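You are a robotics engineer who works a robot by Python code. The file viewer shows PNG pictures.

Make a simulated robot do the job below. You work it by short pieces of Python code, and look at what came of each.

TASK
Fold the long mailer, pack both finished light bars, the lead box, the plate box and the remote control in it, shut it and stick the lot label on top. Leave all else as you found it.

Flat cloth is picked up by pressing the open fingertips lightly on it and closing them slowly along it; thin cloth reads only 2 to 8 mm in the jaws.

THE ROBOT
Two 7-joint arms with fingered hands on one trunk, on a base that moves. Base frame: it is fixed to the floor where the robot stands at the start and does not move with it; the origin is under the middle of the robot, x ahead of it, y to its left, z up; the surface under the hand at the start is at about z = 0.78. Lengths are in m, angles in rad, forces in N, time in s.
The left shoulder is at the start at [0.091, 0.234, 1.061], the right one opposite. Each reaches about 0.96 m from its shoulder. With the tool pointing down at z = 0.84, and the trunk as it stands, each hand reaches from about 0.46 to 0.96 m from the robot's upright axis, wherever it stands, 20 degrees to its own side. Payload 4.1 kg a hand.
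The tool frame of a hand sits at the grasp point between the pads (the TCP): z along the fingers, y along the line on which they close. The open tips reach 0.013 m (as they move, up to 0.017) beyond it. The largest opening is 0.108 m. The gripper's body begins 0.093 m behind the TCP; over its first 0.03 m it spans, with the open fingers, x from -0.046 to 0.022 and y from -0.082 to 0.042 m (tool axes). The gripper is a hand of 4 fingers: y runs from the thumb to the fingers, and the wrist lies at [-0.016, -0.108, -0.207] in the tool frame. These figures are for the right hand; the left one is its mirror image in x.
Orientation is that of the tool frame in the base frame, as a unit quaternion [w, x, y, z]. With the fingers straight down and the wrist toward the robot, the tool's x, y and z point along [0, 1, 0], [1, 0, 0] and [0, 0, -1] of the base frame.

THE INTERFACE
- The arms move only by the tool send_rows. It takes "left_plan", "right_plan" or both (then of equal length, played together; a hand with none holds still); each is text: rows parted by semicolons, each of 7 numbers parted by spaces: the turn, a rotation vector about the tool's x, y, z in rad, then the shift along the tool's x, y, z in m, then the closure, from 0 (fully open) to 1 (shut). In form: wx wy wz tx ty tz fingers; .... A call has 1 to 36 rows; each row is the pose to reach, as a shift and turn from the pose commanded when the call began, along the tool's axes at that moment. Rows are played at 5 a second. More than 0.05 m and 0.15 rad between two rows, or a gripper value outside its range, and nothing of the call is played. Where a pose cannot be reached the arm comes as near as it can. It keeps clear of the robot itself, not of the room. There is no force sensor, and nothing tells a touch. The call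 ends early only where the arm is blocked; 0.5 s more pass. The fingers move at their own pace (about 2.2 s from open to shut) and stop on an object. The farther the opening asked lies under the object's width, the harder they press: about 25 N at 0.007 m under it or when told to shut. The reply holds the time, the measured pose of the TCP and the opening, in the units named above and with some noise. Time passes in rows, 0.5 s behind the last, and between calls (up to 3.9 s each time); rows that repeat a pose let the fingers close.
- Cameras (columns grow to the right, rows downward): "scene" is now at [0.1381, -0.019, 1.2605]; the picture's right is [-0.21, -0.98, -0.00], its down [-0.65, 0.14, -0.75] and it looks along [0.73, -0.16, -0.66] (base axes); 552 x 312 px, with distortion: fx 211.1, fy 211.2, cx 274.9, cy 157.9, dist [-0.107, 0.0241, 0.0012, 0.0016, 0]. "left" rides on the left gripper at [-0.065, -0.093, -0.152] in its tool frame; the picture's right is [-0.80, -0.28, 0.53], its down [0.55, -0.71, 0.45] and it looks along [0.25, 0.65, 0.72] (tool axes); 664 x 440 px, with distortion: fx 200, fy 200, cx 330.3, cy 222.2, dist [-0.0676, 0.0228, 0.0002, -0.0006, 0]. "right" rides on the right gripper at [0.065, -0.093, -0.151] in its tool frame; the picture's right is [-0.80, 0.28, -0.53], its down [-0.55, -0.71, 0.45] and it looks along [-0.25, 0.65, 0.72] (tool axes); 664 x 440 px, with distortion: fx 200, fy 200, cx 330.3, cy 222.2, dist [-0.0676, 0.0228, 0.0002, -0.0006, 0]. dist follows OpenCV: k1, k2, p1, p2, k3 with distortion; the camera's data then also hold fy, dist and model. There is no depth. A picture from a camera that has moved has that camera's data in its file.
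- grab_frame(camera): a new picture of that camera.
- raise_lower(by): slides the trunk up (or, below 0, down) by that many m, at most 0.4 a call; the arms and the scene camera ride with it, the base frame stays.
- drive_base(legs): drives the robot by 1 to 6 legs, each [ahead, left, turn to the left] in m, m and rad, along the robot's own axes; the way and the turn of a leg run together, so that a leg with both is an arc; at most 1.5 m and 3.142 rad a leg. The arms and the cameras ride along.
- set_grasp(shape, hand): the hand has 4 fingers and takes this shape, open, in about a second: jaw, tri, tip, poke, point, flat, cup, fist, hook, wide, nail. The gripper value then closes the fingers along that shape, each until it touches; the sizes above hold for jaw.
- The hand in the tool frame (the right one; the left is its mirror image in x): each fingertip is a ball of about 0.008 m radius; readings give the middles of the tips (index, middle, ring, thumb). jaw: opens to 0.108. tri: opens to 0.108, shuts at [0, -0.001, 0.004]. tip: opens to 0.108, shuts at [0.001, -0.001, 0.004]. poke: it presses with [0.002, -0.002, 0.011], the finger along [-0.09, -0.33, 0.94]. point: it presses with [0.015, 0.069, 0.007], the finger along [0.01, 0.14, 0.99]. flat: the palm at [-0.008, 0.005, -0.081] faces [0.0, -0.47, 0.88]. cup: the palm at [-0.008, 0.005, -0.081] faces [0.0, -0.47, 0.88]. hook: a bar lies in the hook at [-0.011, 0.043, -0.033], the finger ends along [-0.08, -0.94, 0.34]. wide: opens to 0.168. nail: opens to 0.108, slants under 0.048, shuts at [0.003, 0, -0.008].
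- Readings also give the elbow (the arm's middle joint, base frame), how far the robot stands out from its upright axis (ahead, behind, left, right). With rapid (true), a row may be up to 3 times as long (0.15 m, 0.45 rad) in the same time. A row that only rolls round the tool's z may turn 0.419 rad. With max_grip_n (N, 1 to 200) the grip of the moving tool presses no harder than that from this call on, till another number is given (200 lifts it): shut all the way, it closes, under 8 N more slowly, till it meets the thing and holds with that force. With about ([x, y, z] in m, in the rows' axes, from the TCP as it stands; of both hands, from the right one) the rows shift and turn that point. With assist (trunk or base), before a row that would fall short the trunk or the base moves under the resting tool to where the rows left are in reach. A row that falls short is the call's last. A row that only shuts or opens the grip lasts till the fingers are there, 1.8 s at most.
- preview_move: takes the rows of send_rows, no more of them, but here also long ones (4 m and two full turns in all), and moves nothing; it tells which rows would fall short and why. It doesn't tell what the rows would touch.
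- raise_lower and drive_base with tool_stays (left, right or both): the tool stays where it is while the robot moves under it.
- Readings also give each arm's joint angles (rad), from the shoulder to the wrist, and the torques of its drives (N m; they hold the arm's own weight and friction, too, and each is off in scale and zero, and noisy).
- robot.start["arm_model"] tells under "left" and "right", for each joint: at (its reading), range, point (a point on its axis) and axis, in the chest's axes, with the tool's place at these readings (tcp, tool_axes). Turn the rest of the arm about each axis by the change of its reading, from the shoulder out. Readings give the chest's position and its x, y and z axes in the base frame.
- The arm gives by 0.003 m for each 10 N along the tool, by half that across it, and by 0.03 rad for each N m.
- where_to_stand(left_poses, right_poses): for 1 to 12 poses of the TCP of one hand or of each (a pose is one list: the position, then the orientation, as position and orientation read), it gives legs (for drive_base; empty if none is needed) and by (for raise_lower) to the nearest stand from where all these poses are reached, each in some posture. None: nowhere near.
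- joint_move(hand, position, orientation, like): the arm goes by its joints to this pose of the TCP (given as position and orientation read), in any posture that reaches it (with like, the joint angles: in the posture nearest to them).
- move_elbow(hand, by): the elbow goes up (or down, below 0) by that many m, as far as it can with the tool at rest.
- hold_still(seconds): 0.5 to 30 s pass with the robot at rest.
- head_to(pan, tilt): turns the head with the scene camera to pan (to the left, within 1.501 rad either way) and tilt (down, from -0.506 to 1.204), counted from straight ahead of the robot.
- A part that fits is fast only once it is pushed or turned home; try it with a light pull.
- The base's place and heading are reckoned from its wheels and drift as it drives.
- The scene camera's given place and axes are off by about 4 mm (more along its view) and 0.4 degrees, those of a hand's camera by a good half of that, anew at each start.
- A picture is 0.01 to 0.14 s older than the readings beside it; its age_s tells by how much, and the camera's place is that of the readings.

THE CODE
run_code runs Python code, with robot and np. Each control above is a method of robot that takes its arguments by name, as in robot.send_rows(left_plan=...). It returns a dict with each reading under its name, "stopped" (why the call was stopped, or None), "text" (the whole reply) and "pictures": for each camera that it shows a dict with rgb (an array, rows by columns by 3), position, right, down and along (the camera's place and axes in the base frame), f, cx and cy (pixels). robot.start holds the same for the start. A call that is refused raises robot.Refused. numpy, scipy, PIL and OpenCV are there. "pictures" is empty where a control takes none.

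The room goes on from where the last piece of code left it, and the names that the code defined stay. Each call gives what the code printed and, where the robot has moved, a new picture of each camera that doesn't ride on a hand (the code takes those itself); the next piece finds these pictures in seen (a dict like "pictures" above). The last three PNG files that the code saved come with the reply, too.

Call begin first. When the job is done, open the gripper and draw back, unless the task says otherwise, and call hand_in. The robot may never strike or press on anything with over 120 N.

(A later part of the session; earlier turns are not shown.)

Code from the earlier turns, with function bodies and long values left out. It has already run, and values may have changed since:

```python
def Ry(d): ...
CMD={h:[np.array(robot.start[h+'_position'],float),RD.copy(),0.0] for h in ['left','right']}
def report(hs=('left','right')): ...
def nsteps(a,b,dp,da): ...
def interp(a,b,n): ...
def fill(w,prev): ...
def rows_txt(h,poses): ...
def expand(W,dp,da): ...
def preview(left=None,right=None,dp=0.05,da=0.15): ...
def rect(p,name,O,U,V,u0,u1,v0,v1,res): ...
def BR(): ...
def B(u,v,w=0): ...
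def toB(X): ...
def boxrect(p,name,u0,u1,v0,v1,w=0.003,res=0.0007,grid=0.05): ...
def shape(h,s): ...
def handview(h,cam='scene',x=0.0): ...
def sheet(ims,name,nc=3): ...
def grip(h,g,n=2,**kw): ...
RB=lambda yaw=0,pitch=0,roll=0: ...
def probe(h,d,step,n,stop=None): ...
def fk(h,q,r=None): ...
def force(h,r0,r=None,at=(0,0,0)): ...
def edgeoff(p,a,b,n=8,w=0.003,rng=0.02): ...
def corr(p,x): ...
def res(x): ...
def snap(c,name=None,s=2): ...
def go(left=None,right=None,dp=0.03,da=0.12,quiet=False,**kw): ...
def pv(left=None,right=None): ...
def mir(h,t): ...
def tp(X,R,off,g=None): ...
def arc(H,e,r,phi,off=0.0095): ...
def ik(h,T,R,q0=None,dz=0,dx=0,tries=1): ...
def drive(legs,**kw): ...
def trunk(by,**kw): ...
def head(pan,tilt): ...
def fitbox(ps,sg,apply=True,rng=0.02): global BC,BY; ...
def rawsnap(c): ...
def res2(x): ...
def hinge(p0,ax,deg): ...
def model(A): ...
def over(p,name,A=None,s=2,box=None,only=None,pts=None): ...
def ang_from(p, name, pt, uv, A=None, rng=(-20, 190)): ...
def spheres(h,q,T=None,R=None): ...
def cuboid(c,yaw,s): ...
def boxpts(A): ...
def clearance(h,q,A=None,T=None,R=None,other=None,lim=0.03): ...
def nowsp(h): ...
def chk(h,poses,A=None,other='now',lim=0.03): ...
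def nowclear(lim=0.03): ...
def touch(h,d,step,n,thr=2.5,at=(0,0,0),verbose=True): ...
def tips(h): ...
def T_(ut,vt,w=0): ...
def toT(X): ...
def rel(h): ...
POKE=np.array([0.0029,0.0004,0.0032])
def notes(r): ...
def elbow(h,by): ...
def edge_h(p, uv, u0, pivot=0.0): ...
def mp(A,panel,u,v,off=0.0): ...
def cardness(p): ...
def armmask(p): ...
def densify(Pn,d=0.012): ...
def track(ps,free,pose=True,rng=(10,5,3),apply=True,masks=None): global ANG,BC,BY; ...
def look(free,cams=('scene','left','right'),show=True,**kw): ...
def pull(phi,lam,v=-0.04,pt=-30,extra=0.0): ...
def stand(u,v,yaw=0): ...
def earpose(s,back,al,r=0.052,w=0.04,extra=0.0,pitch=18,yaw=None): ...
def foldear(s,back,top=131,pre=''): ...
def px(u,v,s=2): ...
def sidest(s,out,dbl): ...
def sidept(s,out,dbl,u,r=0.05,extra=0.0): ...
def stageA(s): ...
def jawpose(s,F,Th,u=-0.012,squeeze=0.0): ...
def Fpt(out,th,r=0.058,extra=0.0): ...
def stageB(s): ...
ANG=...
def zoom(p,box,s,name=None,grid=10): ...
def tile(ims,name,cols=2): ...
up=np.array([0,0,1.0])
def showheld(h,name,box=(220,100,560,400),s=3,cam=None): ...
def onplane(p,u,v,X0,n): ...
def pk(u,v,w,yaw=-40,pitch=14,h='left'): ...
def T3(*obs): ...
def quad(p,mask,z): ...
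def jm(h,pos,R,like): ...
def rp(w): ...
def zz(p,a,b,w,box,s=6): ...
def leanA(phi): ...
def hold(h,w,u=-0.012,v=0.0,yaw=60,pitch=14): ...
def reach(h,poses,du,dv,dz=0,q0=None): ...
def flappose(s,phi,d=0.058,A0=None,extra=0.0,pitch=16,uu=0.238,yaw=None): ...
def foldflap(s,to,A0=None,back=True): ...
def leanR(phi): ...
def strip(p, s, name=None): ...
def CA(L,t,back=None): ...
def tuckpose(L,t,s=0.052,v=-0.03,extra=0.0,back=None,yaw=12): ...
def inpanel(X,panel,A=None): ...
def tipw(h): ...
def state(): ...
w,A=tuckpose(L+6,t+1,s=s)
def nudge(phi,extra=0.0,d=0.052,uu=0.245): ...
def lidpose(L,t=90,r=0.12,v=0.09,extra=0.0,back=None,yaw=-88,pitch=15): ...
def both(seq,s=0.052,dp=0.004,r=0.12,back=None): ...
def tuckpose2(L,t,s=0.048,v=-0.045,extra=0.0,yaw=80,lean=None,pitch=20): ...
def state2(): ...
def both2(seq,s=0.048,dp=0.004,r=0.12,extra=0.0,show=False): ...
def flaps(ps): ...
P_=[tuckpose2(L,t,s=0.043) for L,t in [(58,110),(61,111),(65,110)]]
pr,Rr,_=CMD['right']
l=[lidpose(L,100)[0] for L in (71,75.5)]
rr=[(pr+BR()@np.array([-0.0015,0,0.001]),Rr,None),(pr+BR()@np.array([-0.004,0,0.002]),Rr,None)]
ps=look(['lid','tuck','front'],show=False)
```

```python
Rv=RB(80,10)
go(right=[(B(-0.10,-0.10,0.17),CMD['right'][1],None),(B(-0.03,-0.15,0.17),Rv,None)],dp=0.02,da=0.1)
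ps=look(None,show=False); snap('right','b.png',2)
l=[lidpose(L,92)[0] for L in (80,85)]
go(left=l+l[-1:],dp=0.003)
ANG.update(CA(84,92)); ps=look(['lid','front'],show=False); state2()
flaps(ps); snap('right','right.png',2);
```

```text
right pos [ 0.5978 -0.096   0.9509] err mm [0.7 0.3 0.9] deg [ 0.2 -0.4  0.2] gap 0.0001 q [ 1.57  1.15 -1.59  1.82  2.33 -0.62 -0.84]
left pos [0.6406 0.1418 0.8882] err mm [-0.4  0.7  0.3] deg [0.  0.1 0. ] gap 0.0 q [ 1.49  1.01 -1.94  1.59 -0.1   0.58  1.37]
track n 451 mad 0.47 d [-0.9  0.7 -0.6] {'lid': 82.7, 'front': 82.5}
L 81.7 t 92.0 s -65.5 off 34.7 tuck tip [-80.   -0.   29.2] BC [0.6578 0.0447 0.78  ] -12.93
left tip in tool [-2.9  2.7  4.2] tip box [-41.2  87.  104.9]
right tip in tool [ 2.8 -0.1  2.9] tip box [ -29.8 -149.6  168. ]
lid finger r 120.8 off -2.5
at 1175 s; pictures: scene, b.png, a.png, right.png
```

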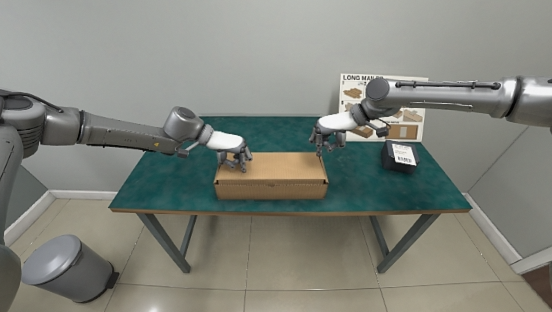

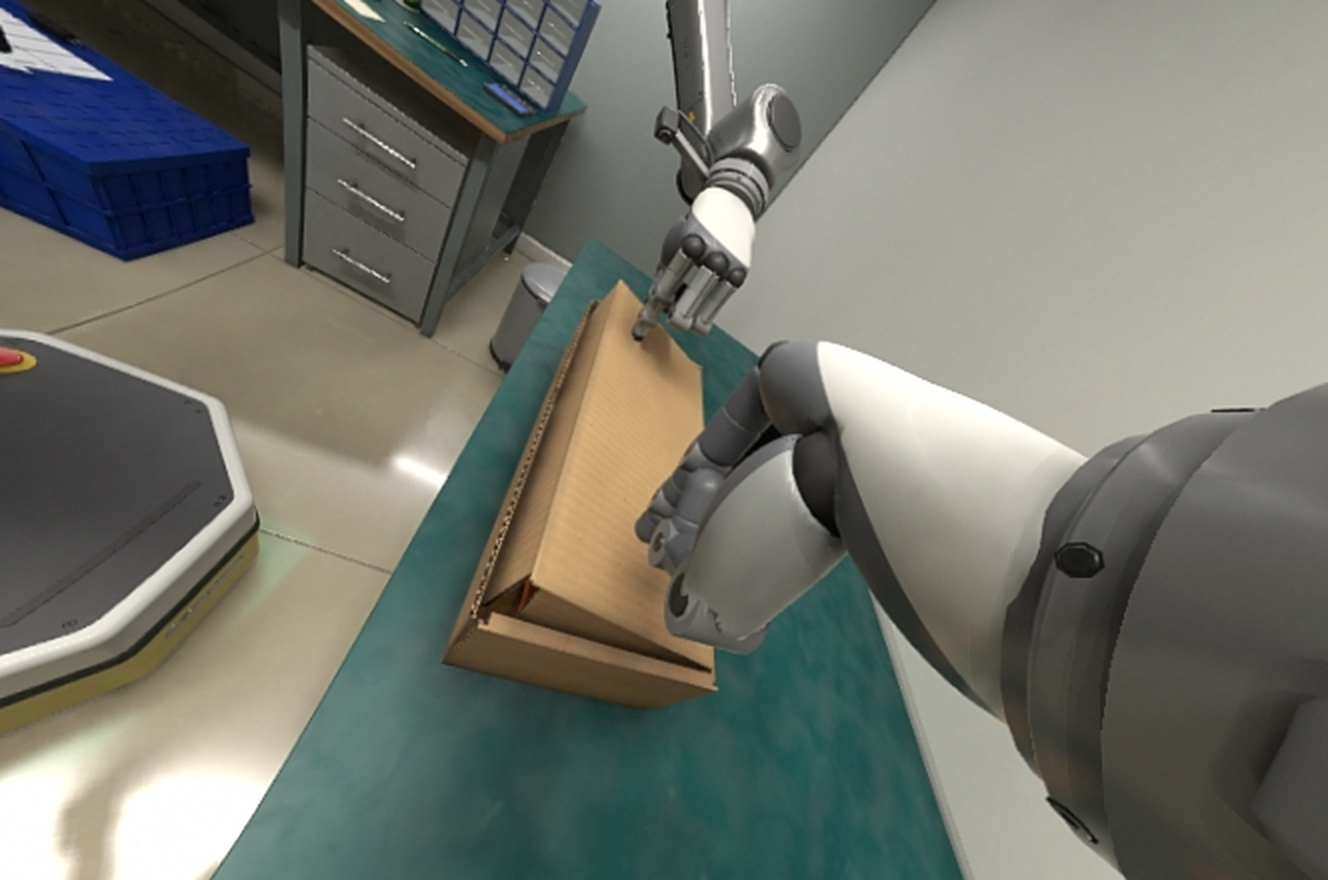

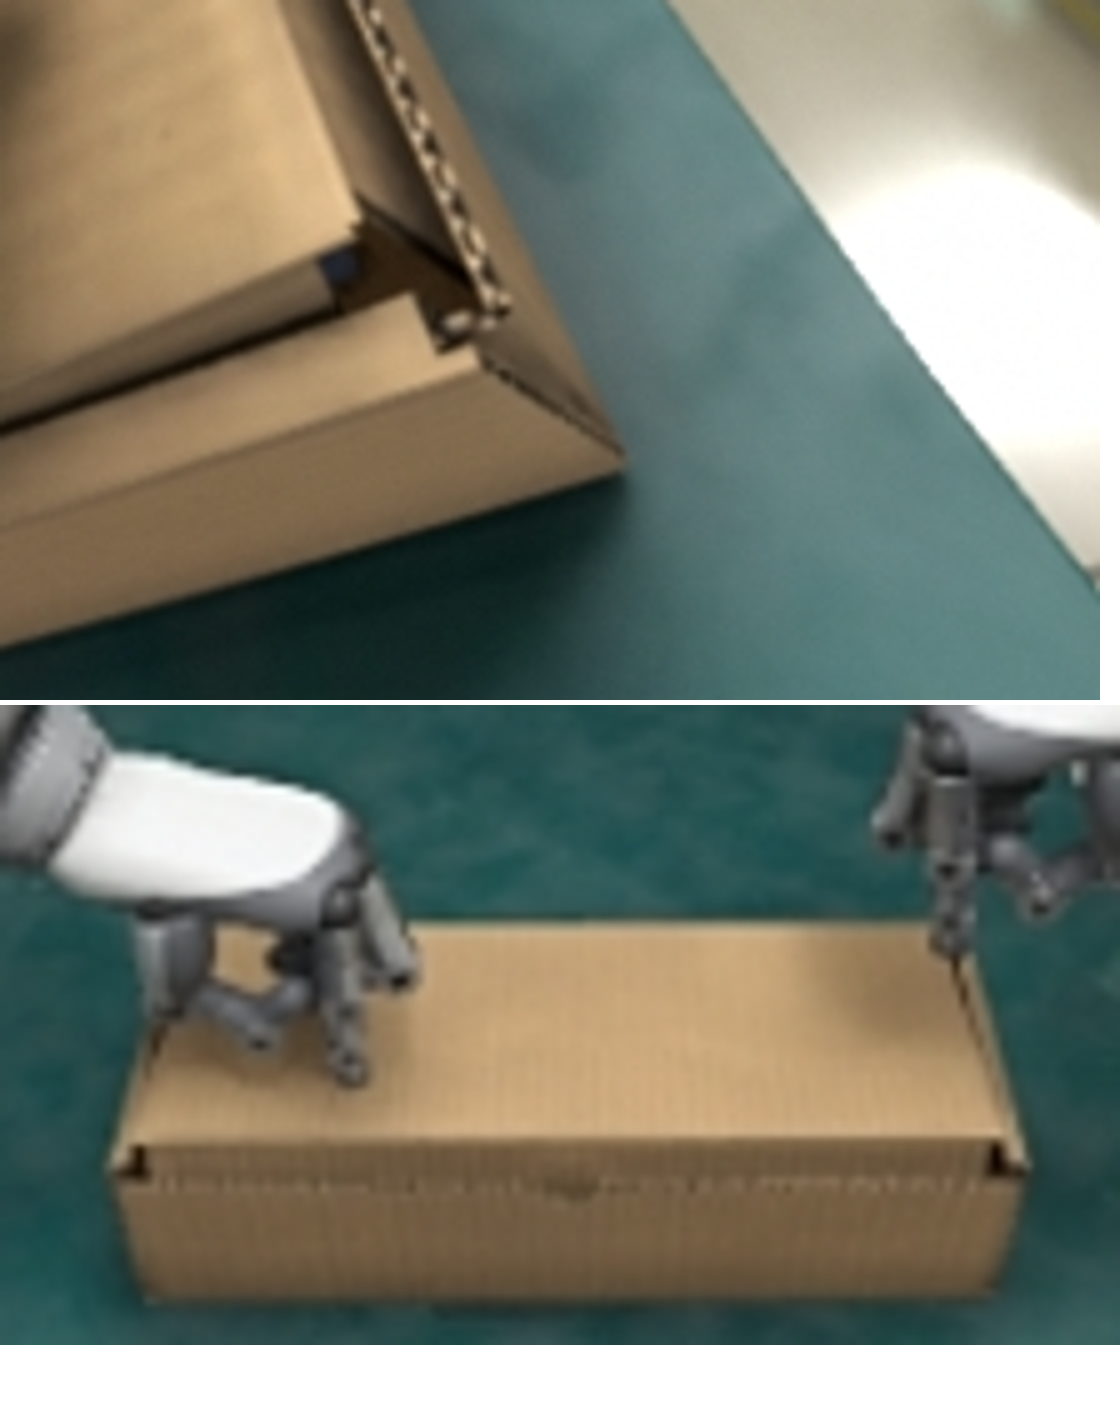

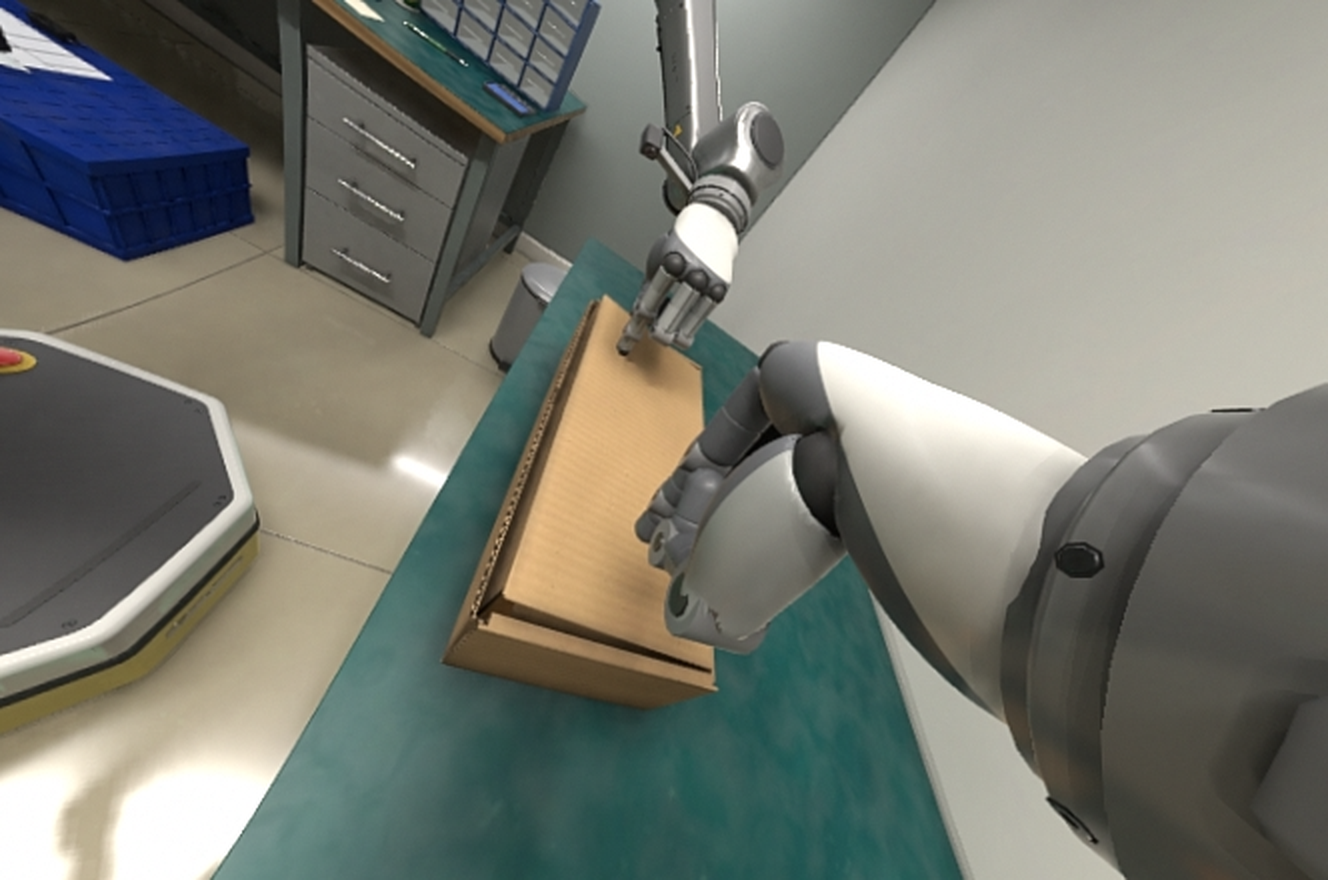

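```python
l=[lidpose(L,90)[0] for L in (88,90.5)]
go(left=l+l[-1:]*2,dp=0.002)
print(tips('left')[0])
def ends(name='a.png'):
    ps=[snap(c) for c in ('scene','left','right')]
    a=zoom(ps[1],(280,280,500,440),4,None,grid=False); b=zoom(ps[2],(200,240,420,380),4,None,grid=False); c=zoom(ps[0],(205,135,340,205),7,None,grid=False); tile([a,b,c],name,2); return ps
ps=ends()
```

```text
left pos [0.6385 0.1415 0.8774] err mm [-1.4 -1.   1. ] deg [0.  0.2 0. ] gap 0.0 q [ 1.47  1.   -1.94  1.58 -0.1   0.58  1.35]
[-0.0421  0.0896  0.0943]
at 1177 s; pictures: scene, a.png
```

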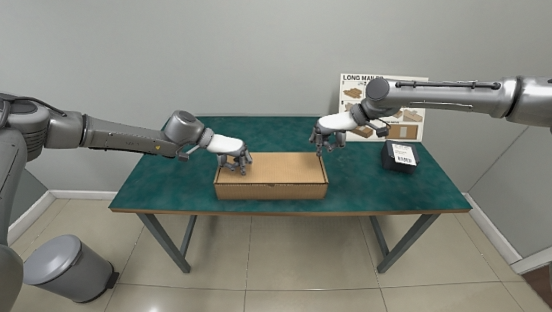

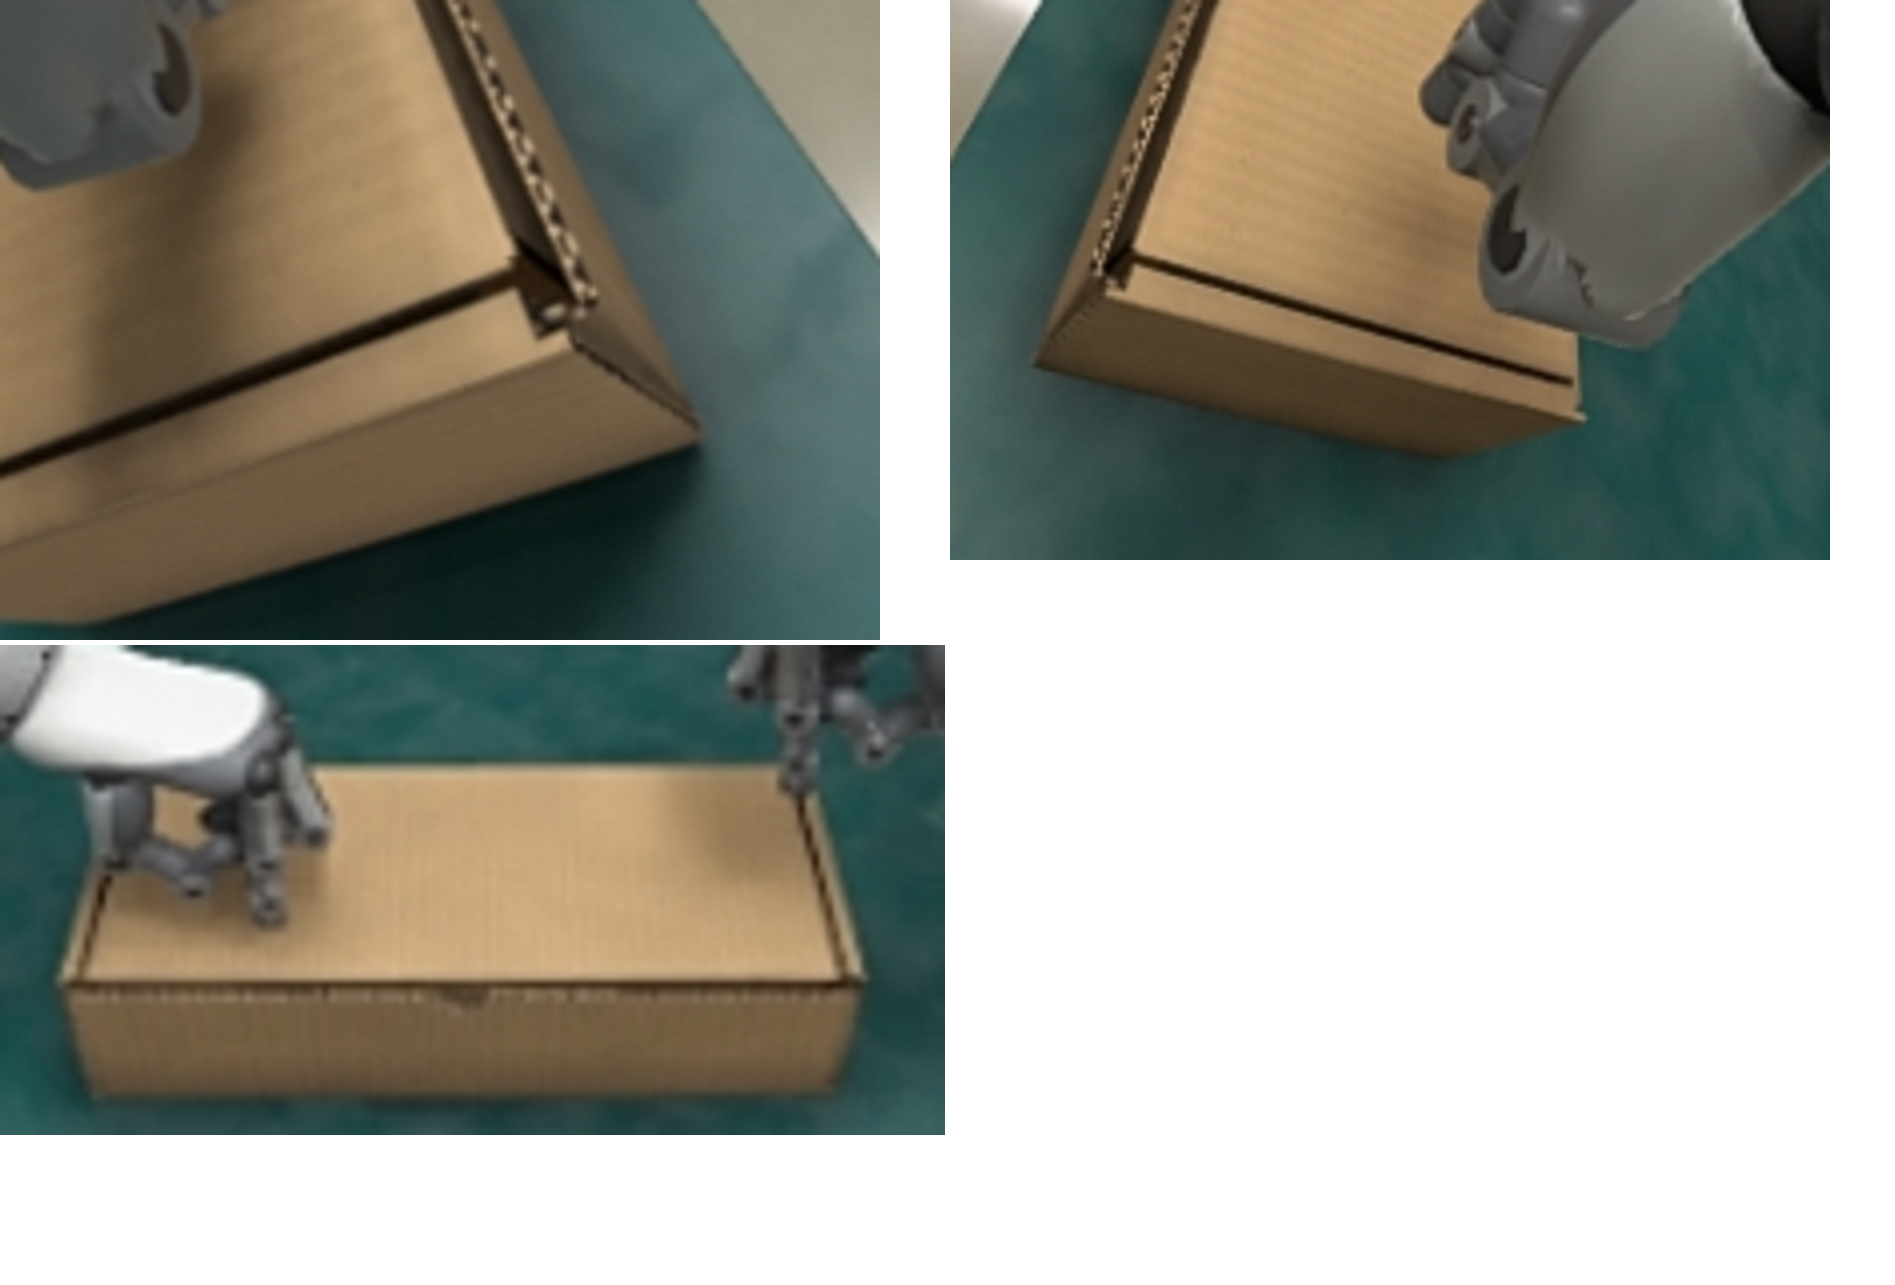

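```python
ANG.update(CA(90,90)); ANG['front']=86; ANG['dustL']=ANG['dustR']=88
ps=look(['front'],show=False)
def frontpose(f,v=-0.05,uu=-0.147,extra=0.0,yaw=75,lean=32):
    A=dict(ANG); A['front']=f
    R=BR()@Ry(-lean)@BR().T@RB(yaw,20)
    return tp(mp(A,'front',uu,v,-(0.0095+extra)),R,POKE)
f0=frontpose(86,extra=0.012); f1=frontpose(90.5)
print(toB(f0[0]),toB(f1[0]))
w=[(up(f0[0],0.07),f0[1],None),f0]
chk('right',w+[f1])
pv(right=w+[f1])
```

```text
track n 436 mad 0.72 d [0.1 0.  0. ] {'front': 82.4}
[-0.1023 -0.0522  0.074 ] [-0.0849 -0.0522  0.0758]
Traceback (most recent call last):
  File "code195", line 9, in <module>
    w=[(up(f0[0],0.07),f0[1],None),f0]
        ~~^^^^^^^^^^^^
TypeError: 'numpy.ndarray' object is not callable
at 1177 s; pictures: none, as the robot has not moved
```

```python
f0=frontpose(86,extra=0.018); f1=frontpose(90.5)
w=[(f0[0]+0.07*up,f0[1],None),f0]
chk('right',w+[f1])
pv(right=w+[f1])
```

```text
0 ikerr 0.0 margin 0.17 [ 1.8  1.  -2.1  2.3  2.6  0.6 -1.4] {}
1 ikerr 0.0 margin 0.26 [ 1.6  1.  -2.   2.3  2.5  0.6 -1.5] {}
2 ikerr 0.0 margin 0.32 [ 1.6  1.  -2.   2.2  2.5  0.5 -1.5] {'front': ('thMCP', 22)}
4 rows: ['every row is in reach']
at 1177 s; pictures: scene
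```

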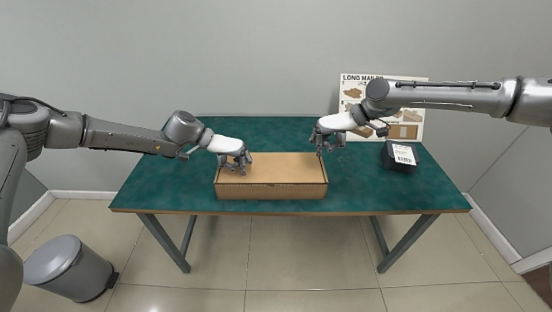

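```python
go(left=[lidpose(91.3,90)[0]]*2,dp=0.002)
go(right=w,dp=0.015,da=0.08)
go(right=[frontpose(86,extra=0.002),frontpose(90.0),frontpose(90.0)],dp=0.002)
print(tips('left')[0],tips('right')[0])
ps=ends()
```

```text
left pos [0.639  0.1427 0.8764] err mm [-0.9  0.2  1.7] deg [0.  0.2 0. ] gap 0.0 q [ 1.47  1.   -1.94  1.58 -0.1   0.58  1.34]
right pos [0.5395 0.0183 0.8531] err mm [-1.2  0.2 -0.5] deg [ 0.   0.1 -0. ] gap 0.0001 q [ 1.74  0.86 -2.25  2.29  2.38  0.78 -1.31]
right pos [0.5609 0.0147 0.8565] err mm [-2.   1.8  0.8] deg [0.  0.2 0.1] gap 0.0001 q [ 1.74  0.85 -2.24  2.23  2.35  0.74 -1.27]
[-0.0431  0.0918  0.0914] [-0.0888 -0.0499  0.0726]
at 1184 s; pictures: scene, a.png
```

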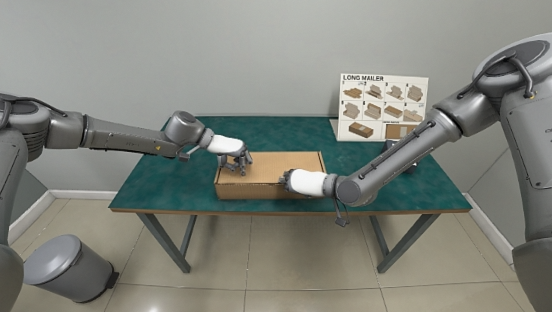

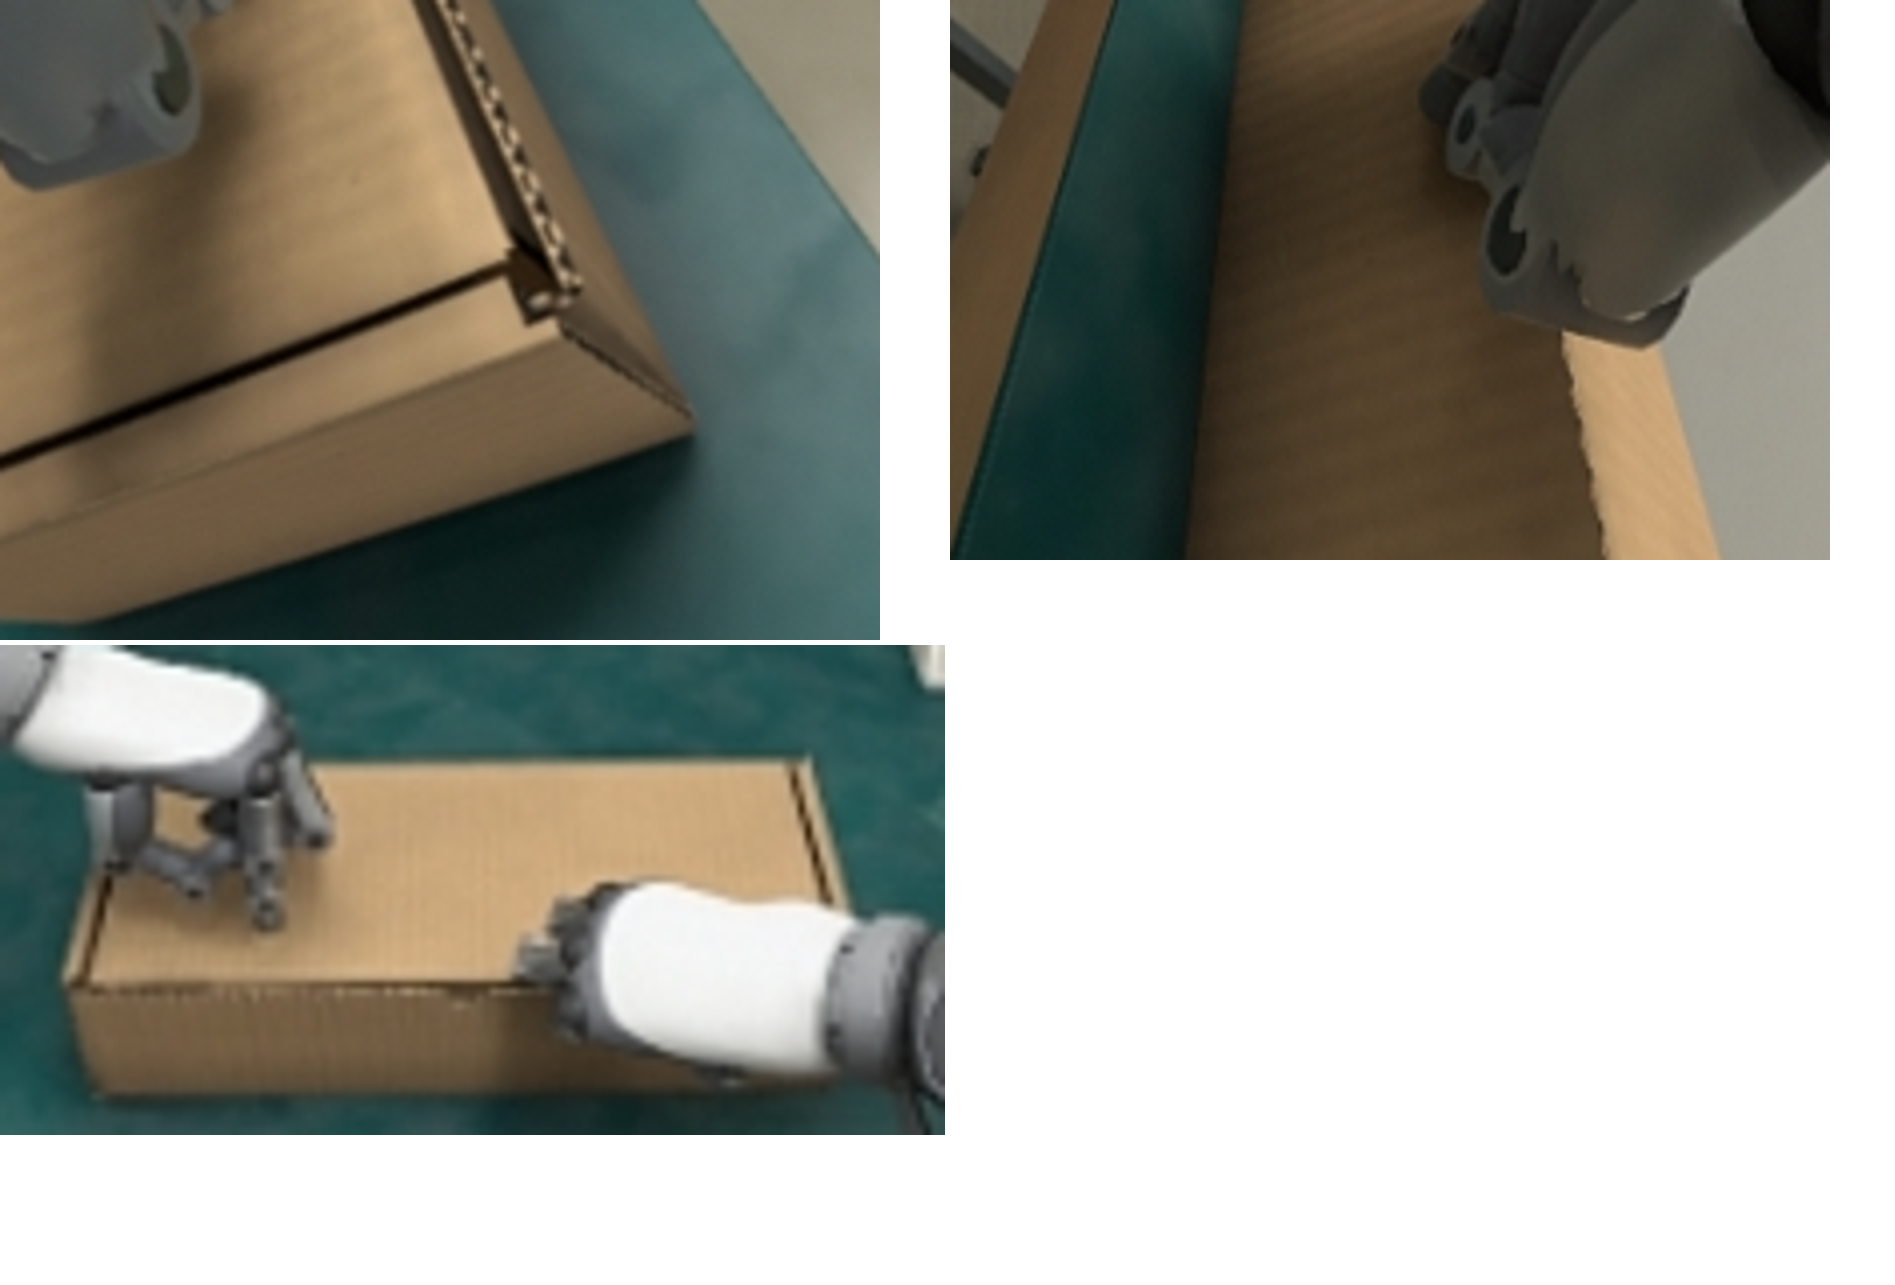

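```python
go(right=[frontpose(86,extra=0.018)],dp=0.004)
pl,Rl,_=CMD['left']
go(left=[(pl+0.01*up,Rl,None),(pl+0.05*up,Rl,None)],dp=0.004)
robot.hold_still(seconds=3)
ps=ends(); snap('left','left.png',2); snap('right','right.png',2);
```

```text
right pos [0.5402 0.02   0.8556] err mm [-0.5  1.9  2. ] deg [0.  0.2 0.1] gap 0.0001 q [ 1.74  0.85 -2.25  2.29  2.38  0.78 -1.32]
left pos [0.6401 0.1419 0.9267] err mm [ 0.2 -0.6  2. ] deg [0.  0.2 0. ] gap 0.0 q [ 1.57  1.04 -1.97  1.62 -0.09  0.61  1.4 ]
at 1192 s; pictures: scene, a.png, left.png, right.png
```

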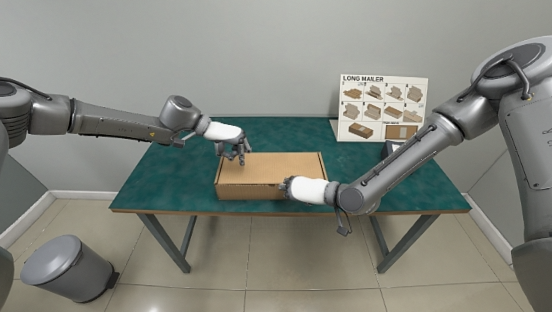

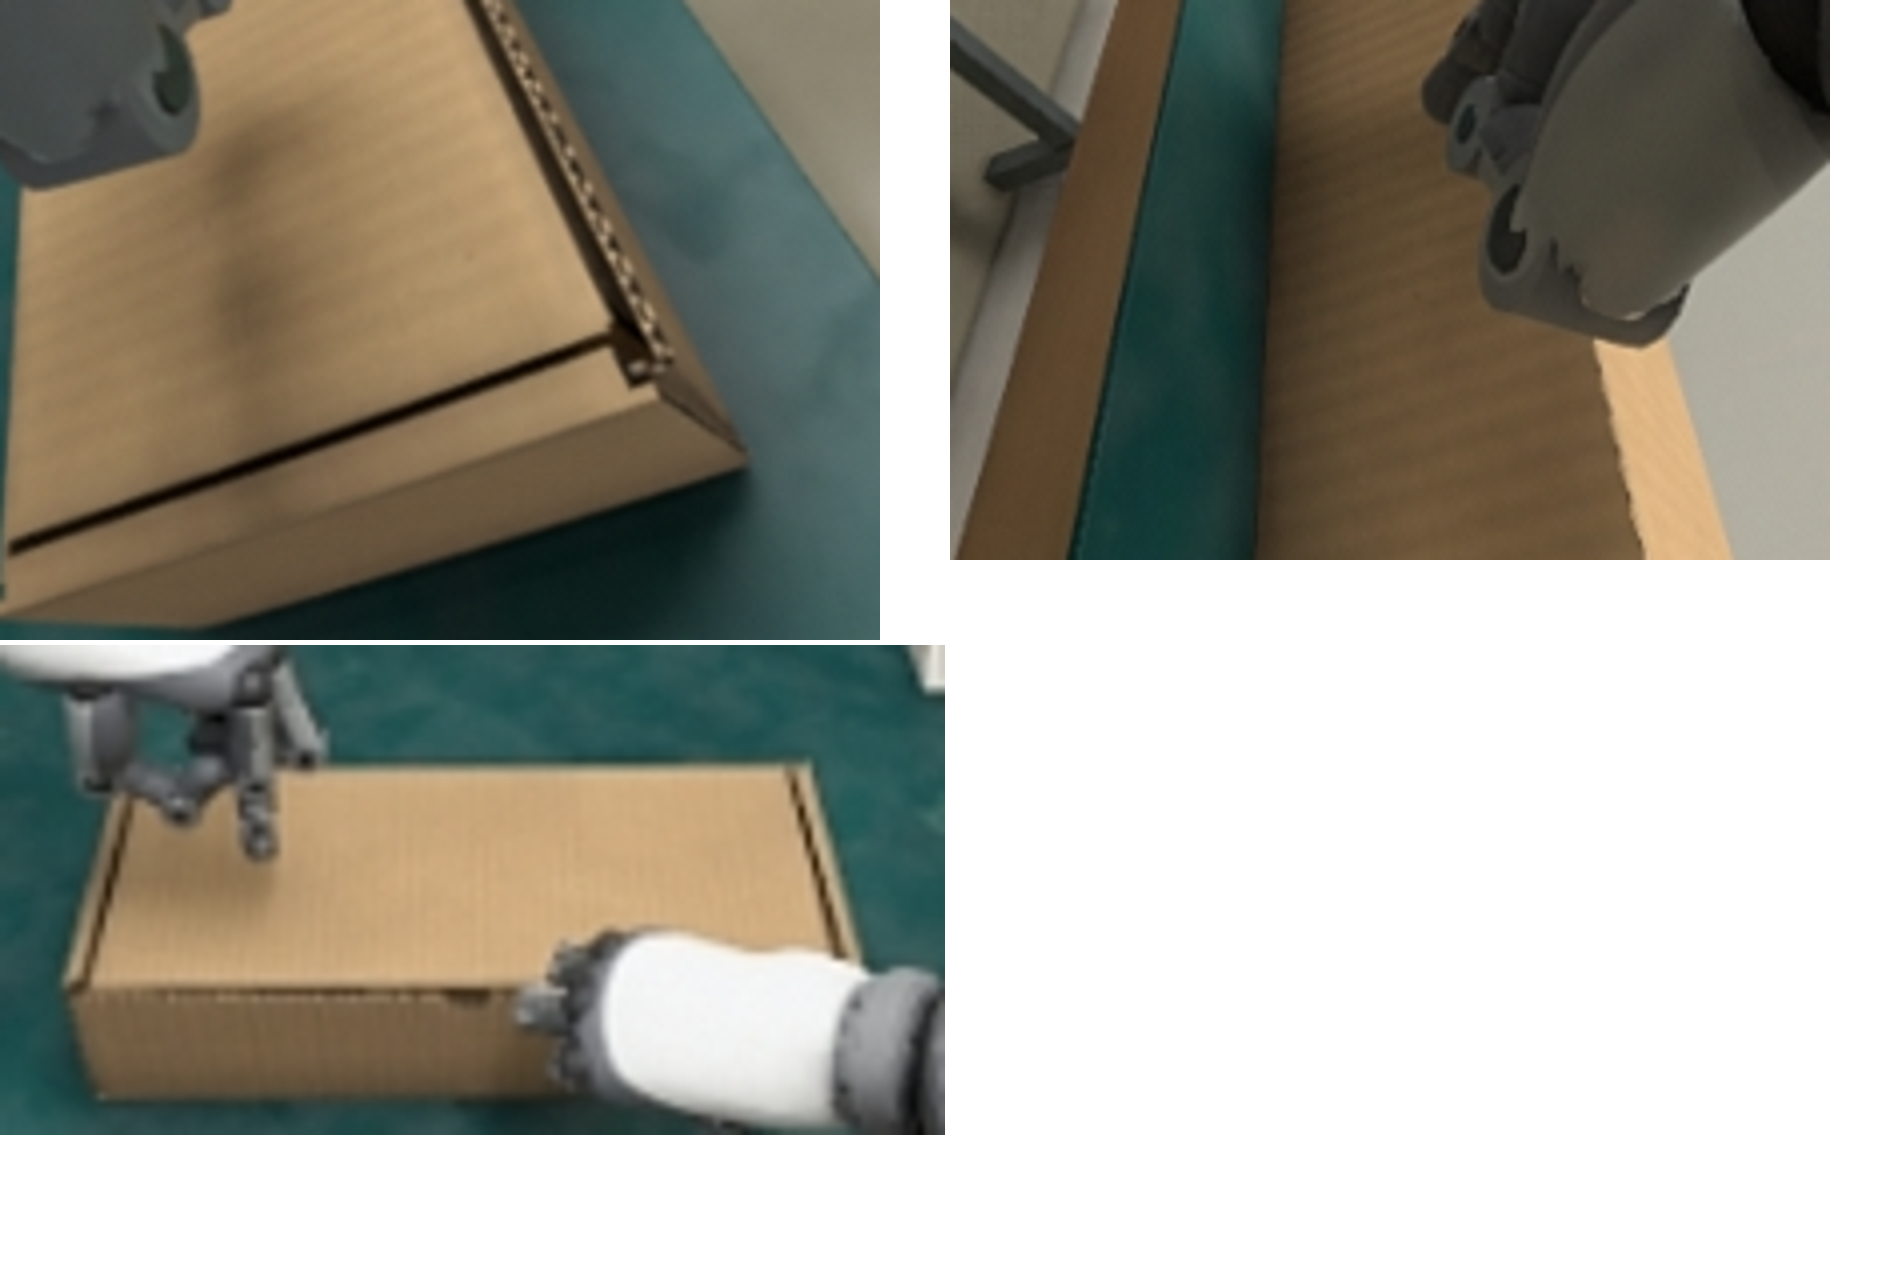

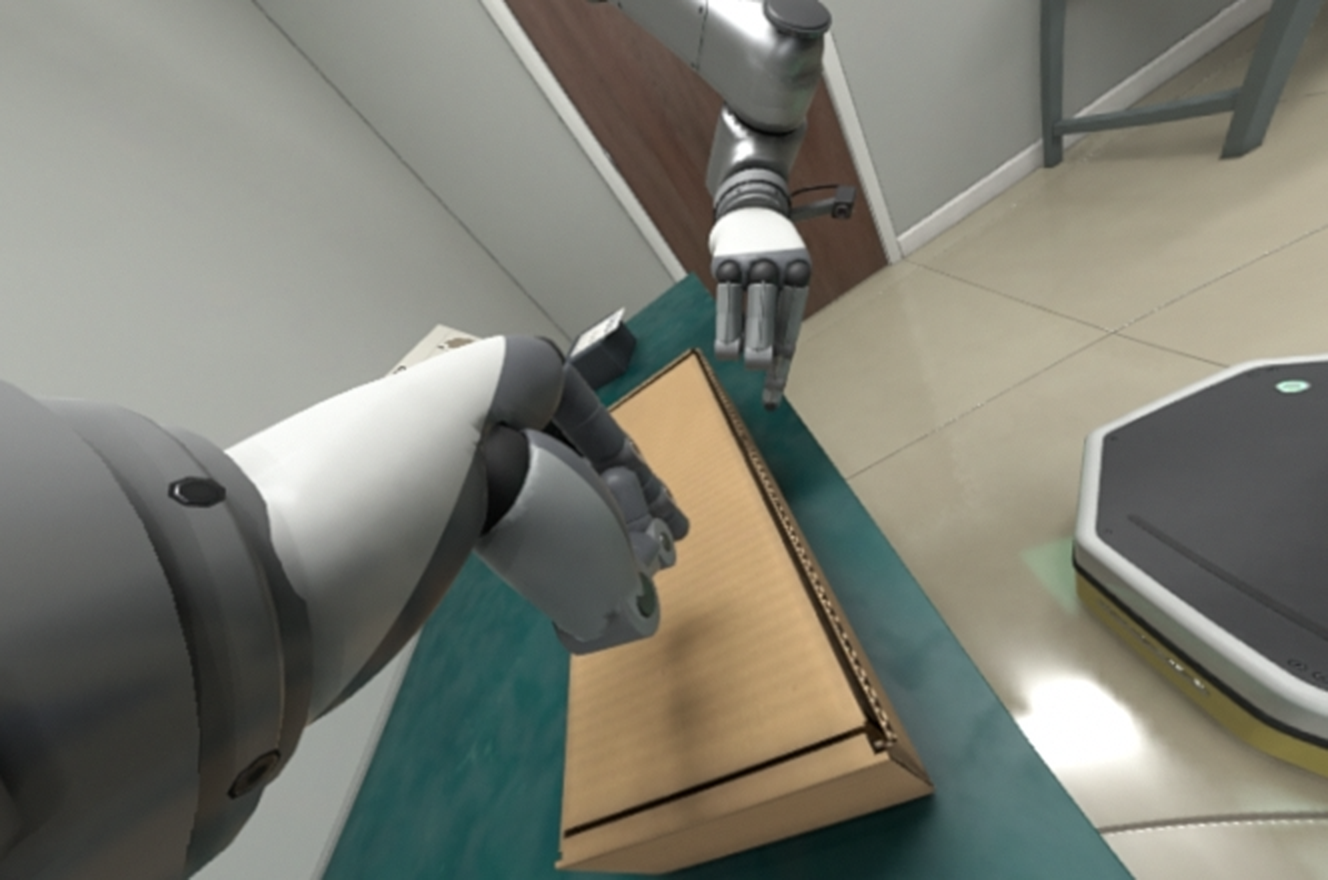

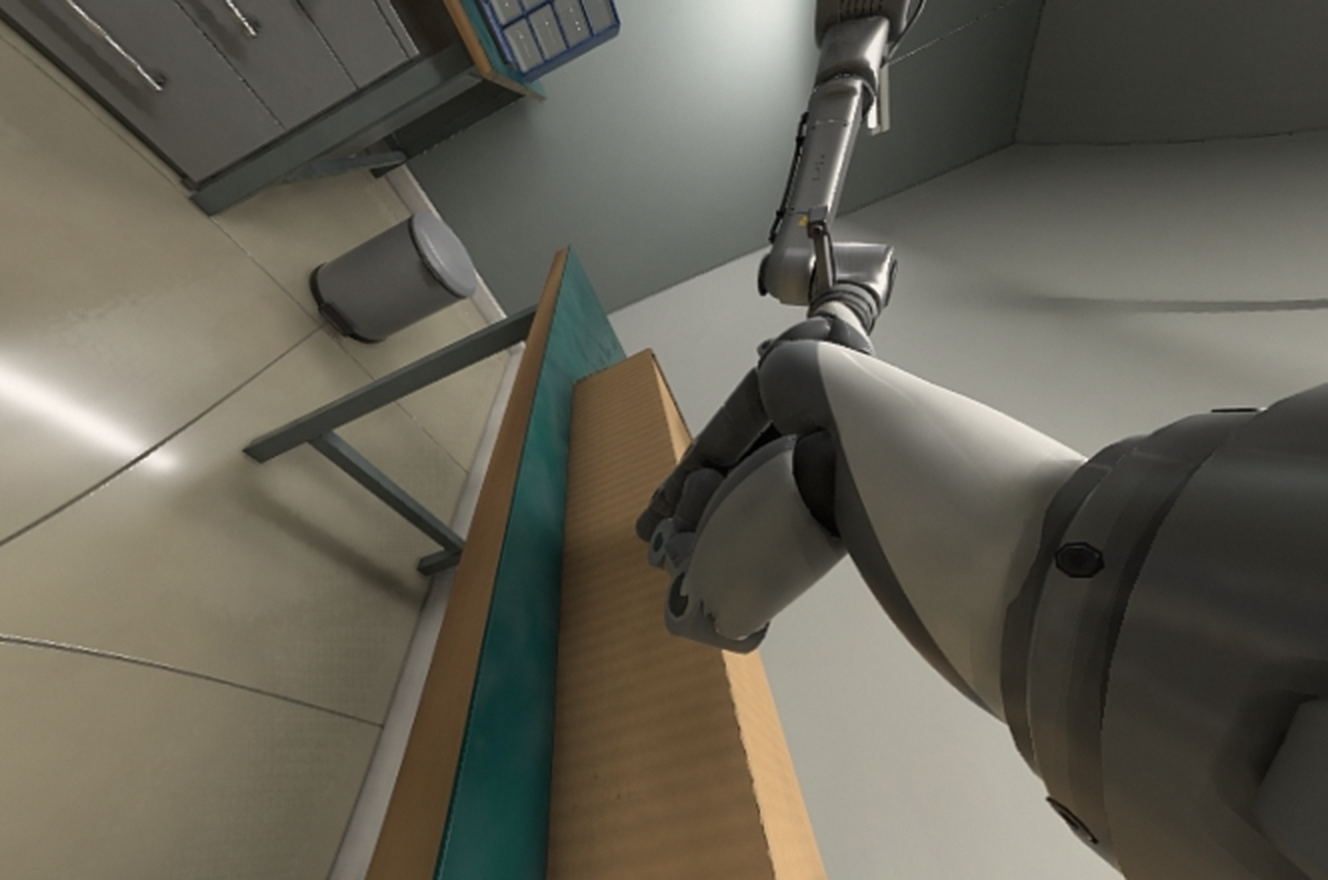

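```python
ps=look(['front'],cams=('scene','left'),show=False)
def backpose(gap,v=0.0,w=0.072,yaw=-75,lean=10,pitch=15):
    R=BR()@Ry(lean)@BR().T@RB(yaw,pitch)
    return tp(B(0.0785+0.008+gap,v,w),R,mir('left',POKE))
b0=backpose(0.012); b1=backpose(0.0)
wl=[(b0[0]+0.07*up,b0[1],None),b0]
chk('left',wl+[b1]); pv(left=wl+[b1])
```

```text
track n 177 mad 0.46 d [ 2.4 -0.7  0.9] {'front': 83.6}
0 ikerr 0.0 margin 0.76 [ 1.5  0.6 -1.8  0.8 -0.2  0.9  1.8] {}
1 ikerr 0.0 margin 0.58 [ 1.3  0.5 -1.5  0.6 -0.5  1.   1.8] {'back': ('thMCP', 23), 'lid': ('thMCP', 23)}
2 ikerr 0.0 margin 0.66 [ 1.3  0.5 -1.4  0.7 -0.7  0.9  1.9] {'back': ('thMCP', 21), 'lid': ('thMCP', 20)}
3 rows: ['every row is in reach']
at 1192 s; pictures: scene
```

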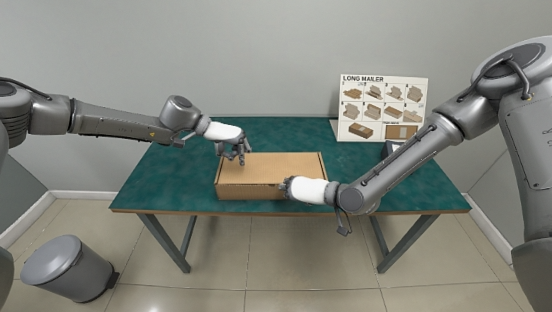

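```python
b0=backpose(0.012,v=-0.025); b1=backpose(0.0,v=-0.025)
wl=[(b0[0]+0.07*up,b0[1],None),b0]
pv(left=wl+[b1])
go(left=wl,dp=0.015,da=0.08)
go(right=[frontpose(86,v=-0.03,extra=0.008)],dp=0.006)
go(left=[b1,b1],right=[frontpose(87,v=-0.03)]*2,dp=0.002)
print(tips('left')[0],tips('right')[0])
go(left=[backpose(-0.002,v=-0.025)]*3,right=[frontpose(90,v=-0.03,extra=-0.004)]*3,dp=0.0015)
print(tips('left')[0],tips('right')[0], tips('left')[0][0]-tips('right')[0][0])
snap('left','left.png',2); snap('right','right.png',2);
```

```text
3 rows: ['every row is in reach']
left pos [ 0.7557 -0.      0.8543] err mm [ 1.2  0.2 -0.2] deg [-0.   0.2  0.2] gap 0.0 q [ 1.49  0.47 -2.06  0.8   0.15  0.79  1.63]
right pos [0.5564 0.034  0.8557] err mm [-0.8  1.5  1.4] deg [-0.  -0.1 -0.1] gap 0.0001 q [ 1.74  0.81 -2.22  2.24  2.39  0.76 -1.3 ]
left pos [0.7441 0.0042 0.855 ] err mm [1.3 1.9 0.5] deg [-0.   0.2  0.2] gap 0.0 q [ 1.5   0.51 -2.05  0.89  0.13  0.74  1.63]
right pos [0.5646 0.0315 0.8557] err mm [-1.6  1.   0.6] deg [-0.   0.1 -0.1] gap 0.0001 q [ 1.74  0.81 -2.22  2.21  2.38  0.74 -1.28]
[ 0.0871 -0.0222  0.0729] [-0.0905 -0.0301  0.0725]
left pos [0.7416 0.0047 0.8543] err mm [ 0.8  2.  -0.2] deg [-0.   0.2  0.2] gap 0.0 q [ 1.5   0.52 -2.04  0.91  0.13  0.73  1.63]
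right pos [0.5717 0.0309 0.8572] err mm [-2.   1.9  1.5] deg [-0.   0.2 -0.1] gap 0.0001 q [ 1.74  0.81 -2.22  2.19  2.37  0.72 -1.26]
[ 0.0857 -0.0235  0.0708] [-0.0851 -0.0307  0.0726] 0.17080375215808258
at 1201 s; pictures: scene, left.png, right.png
```

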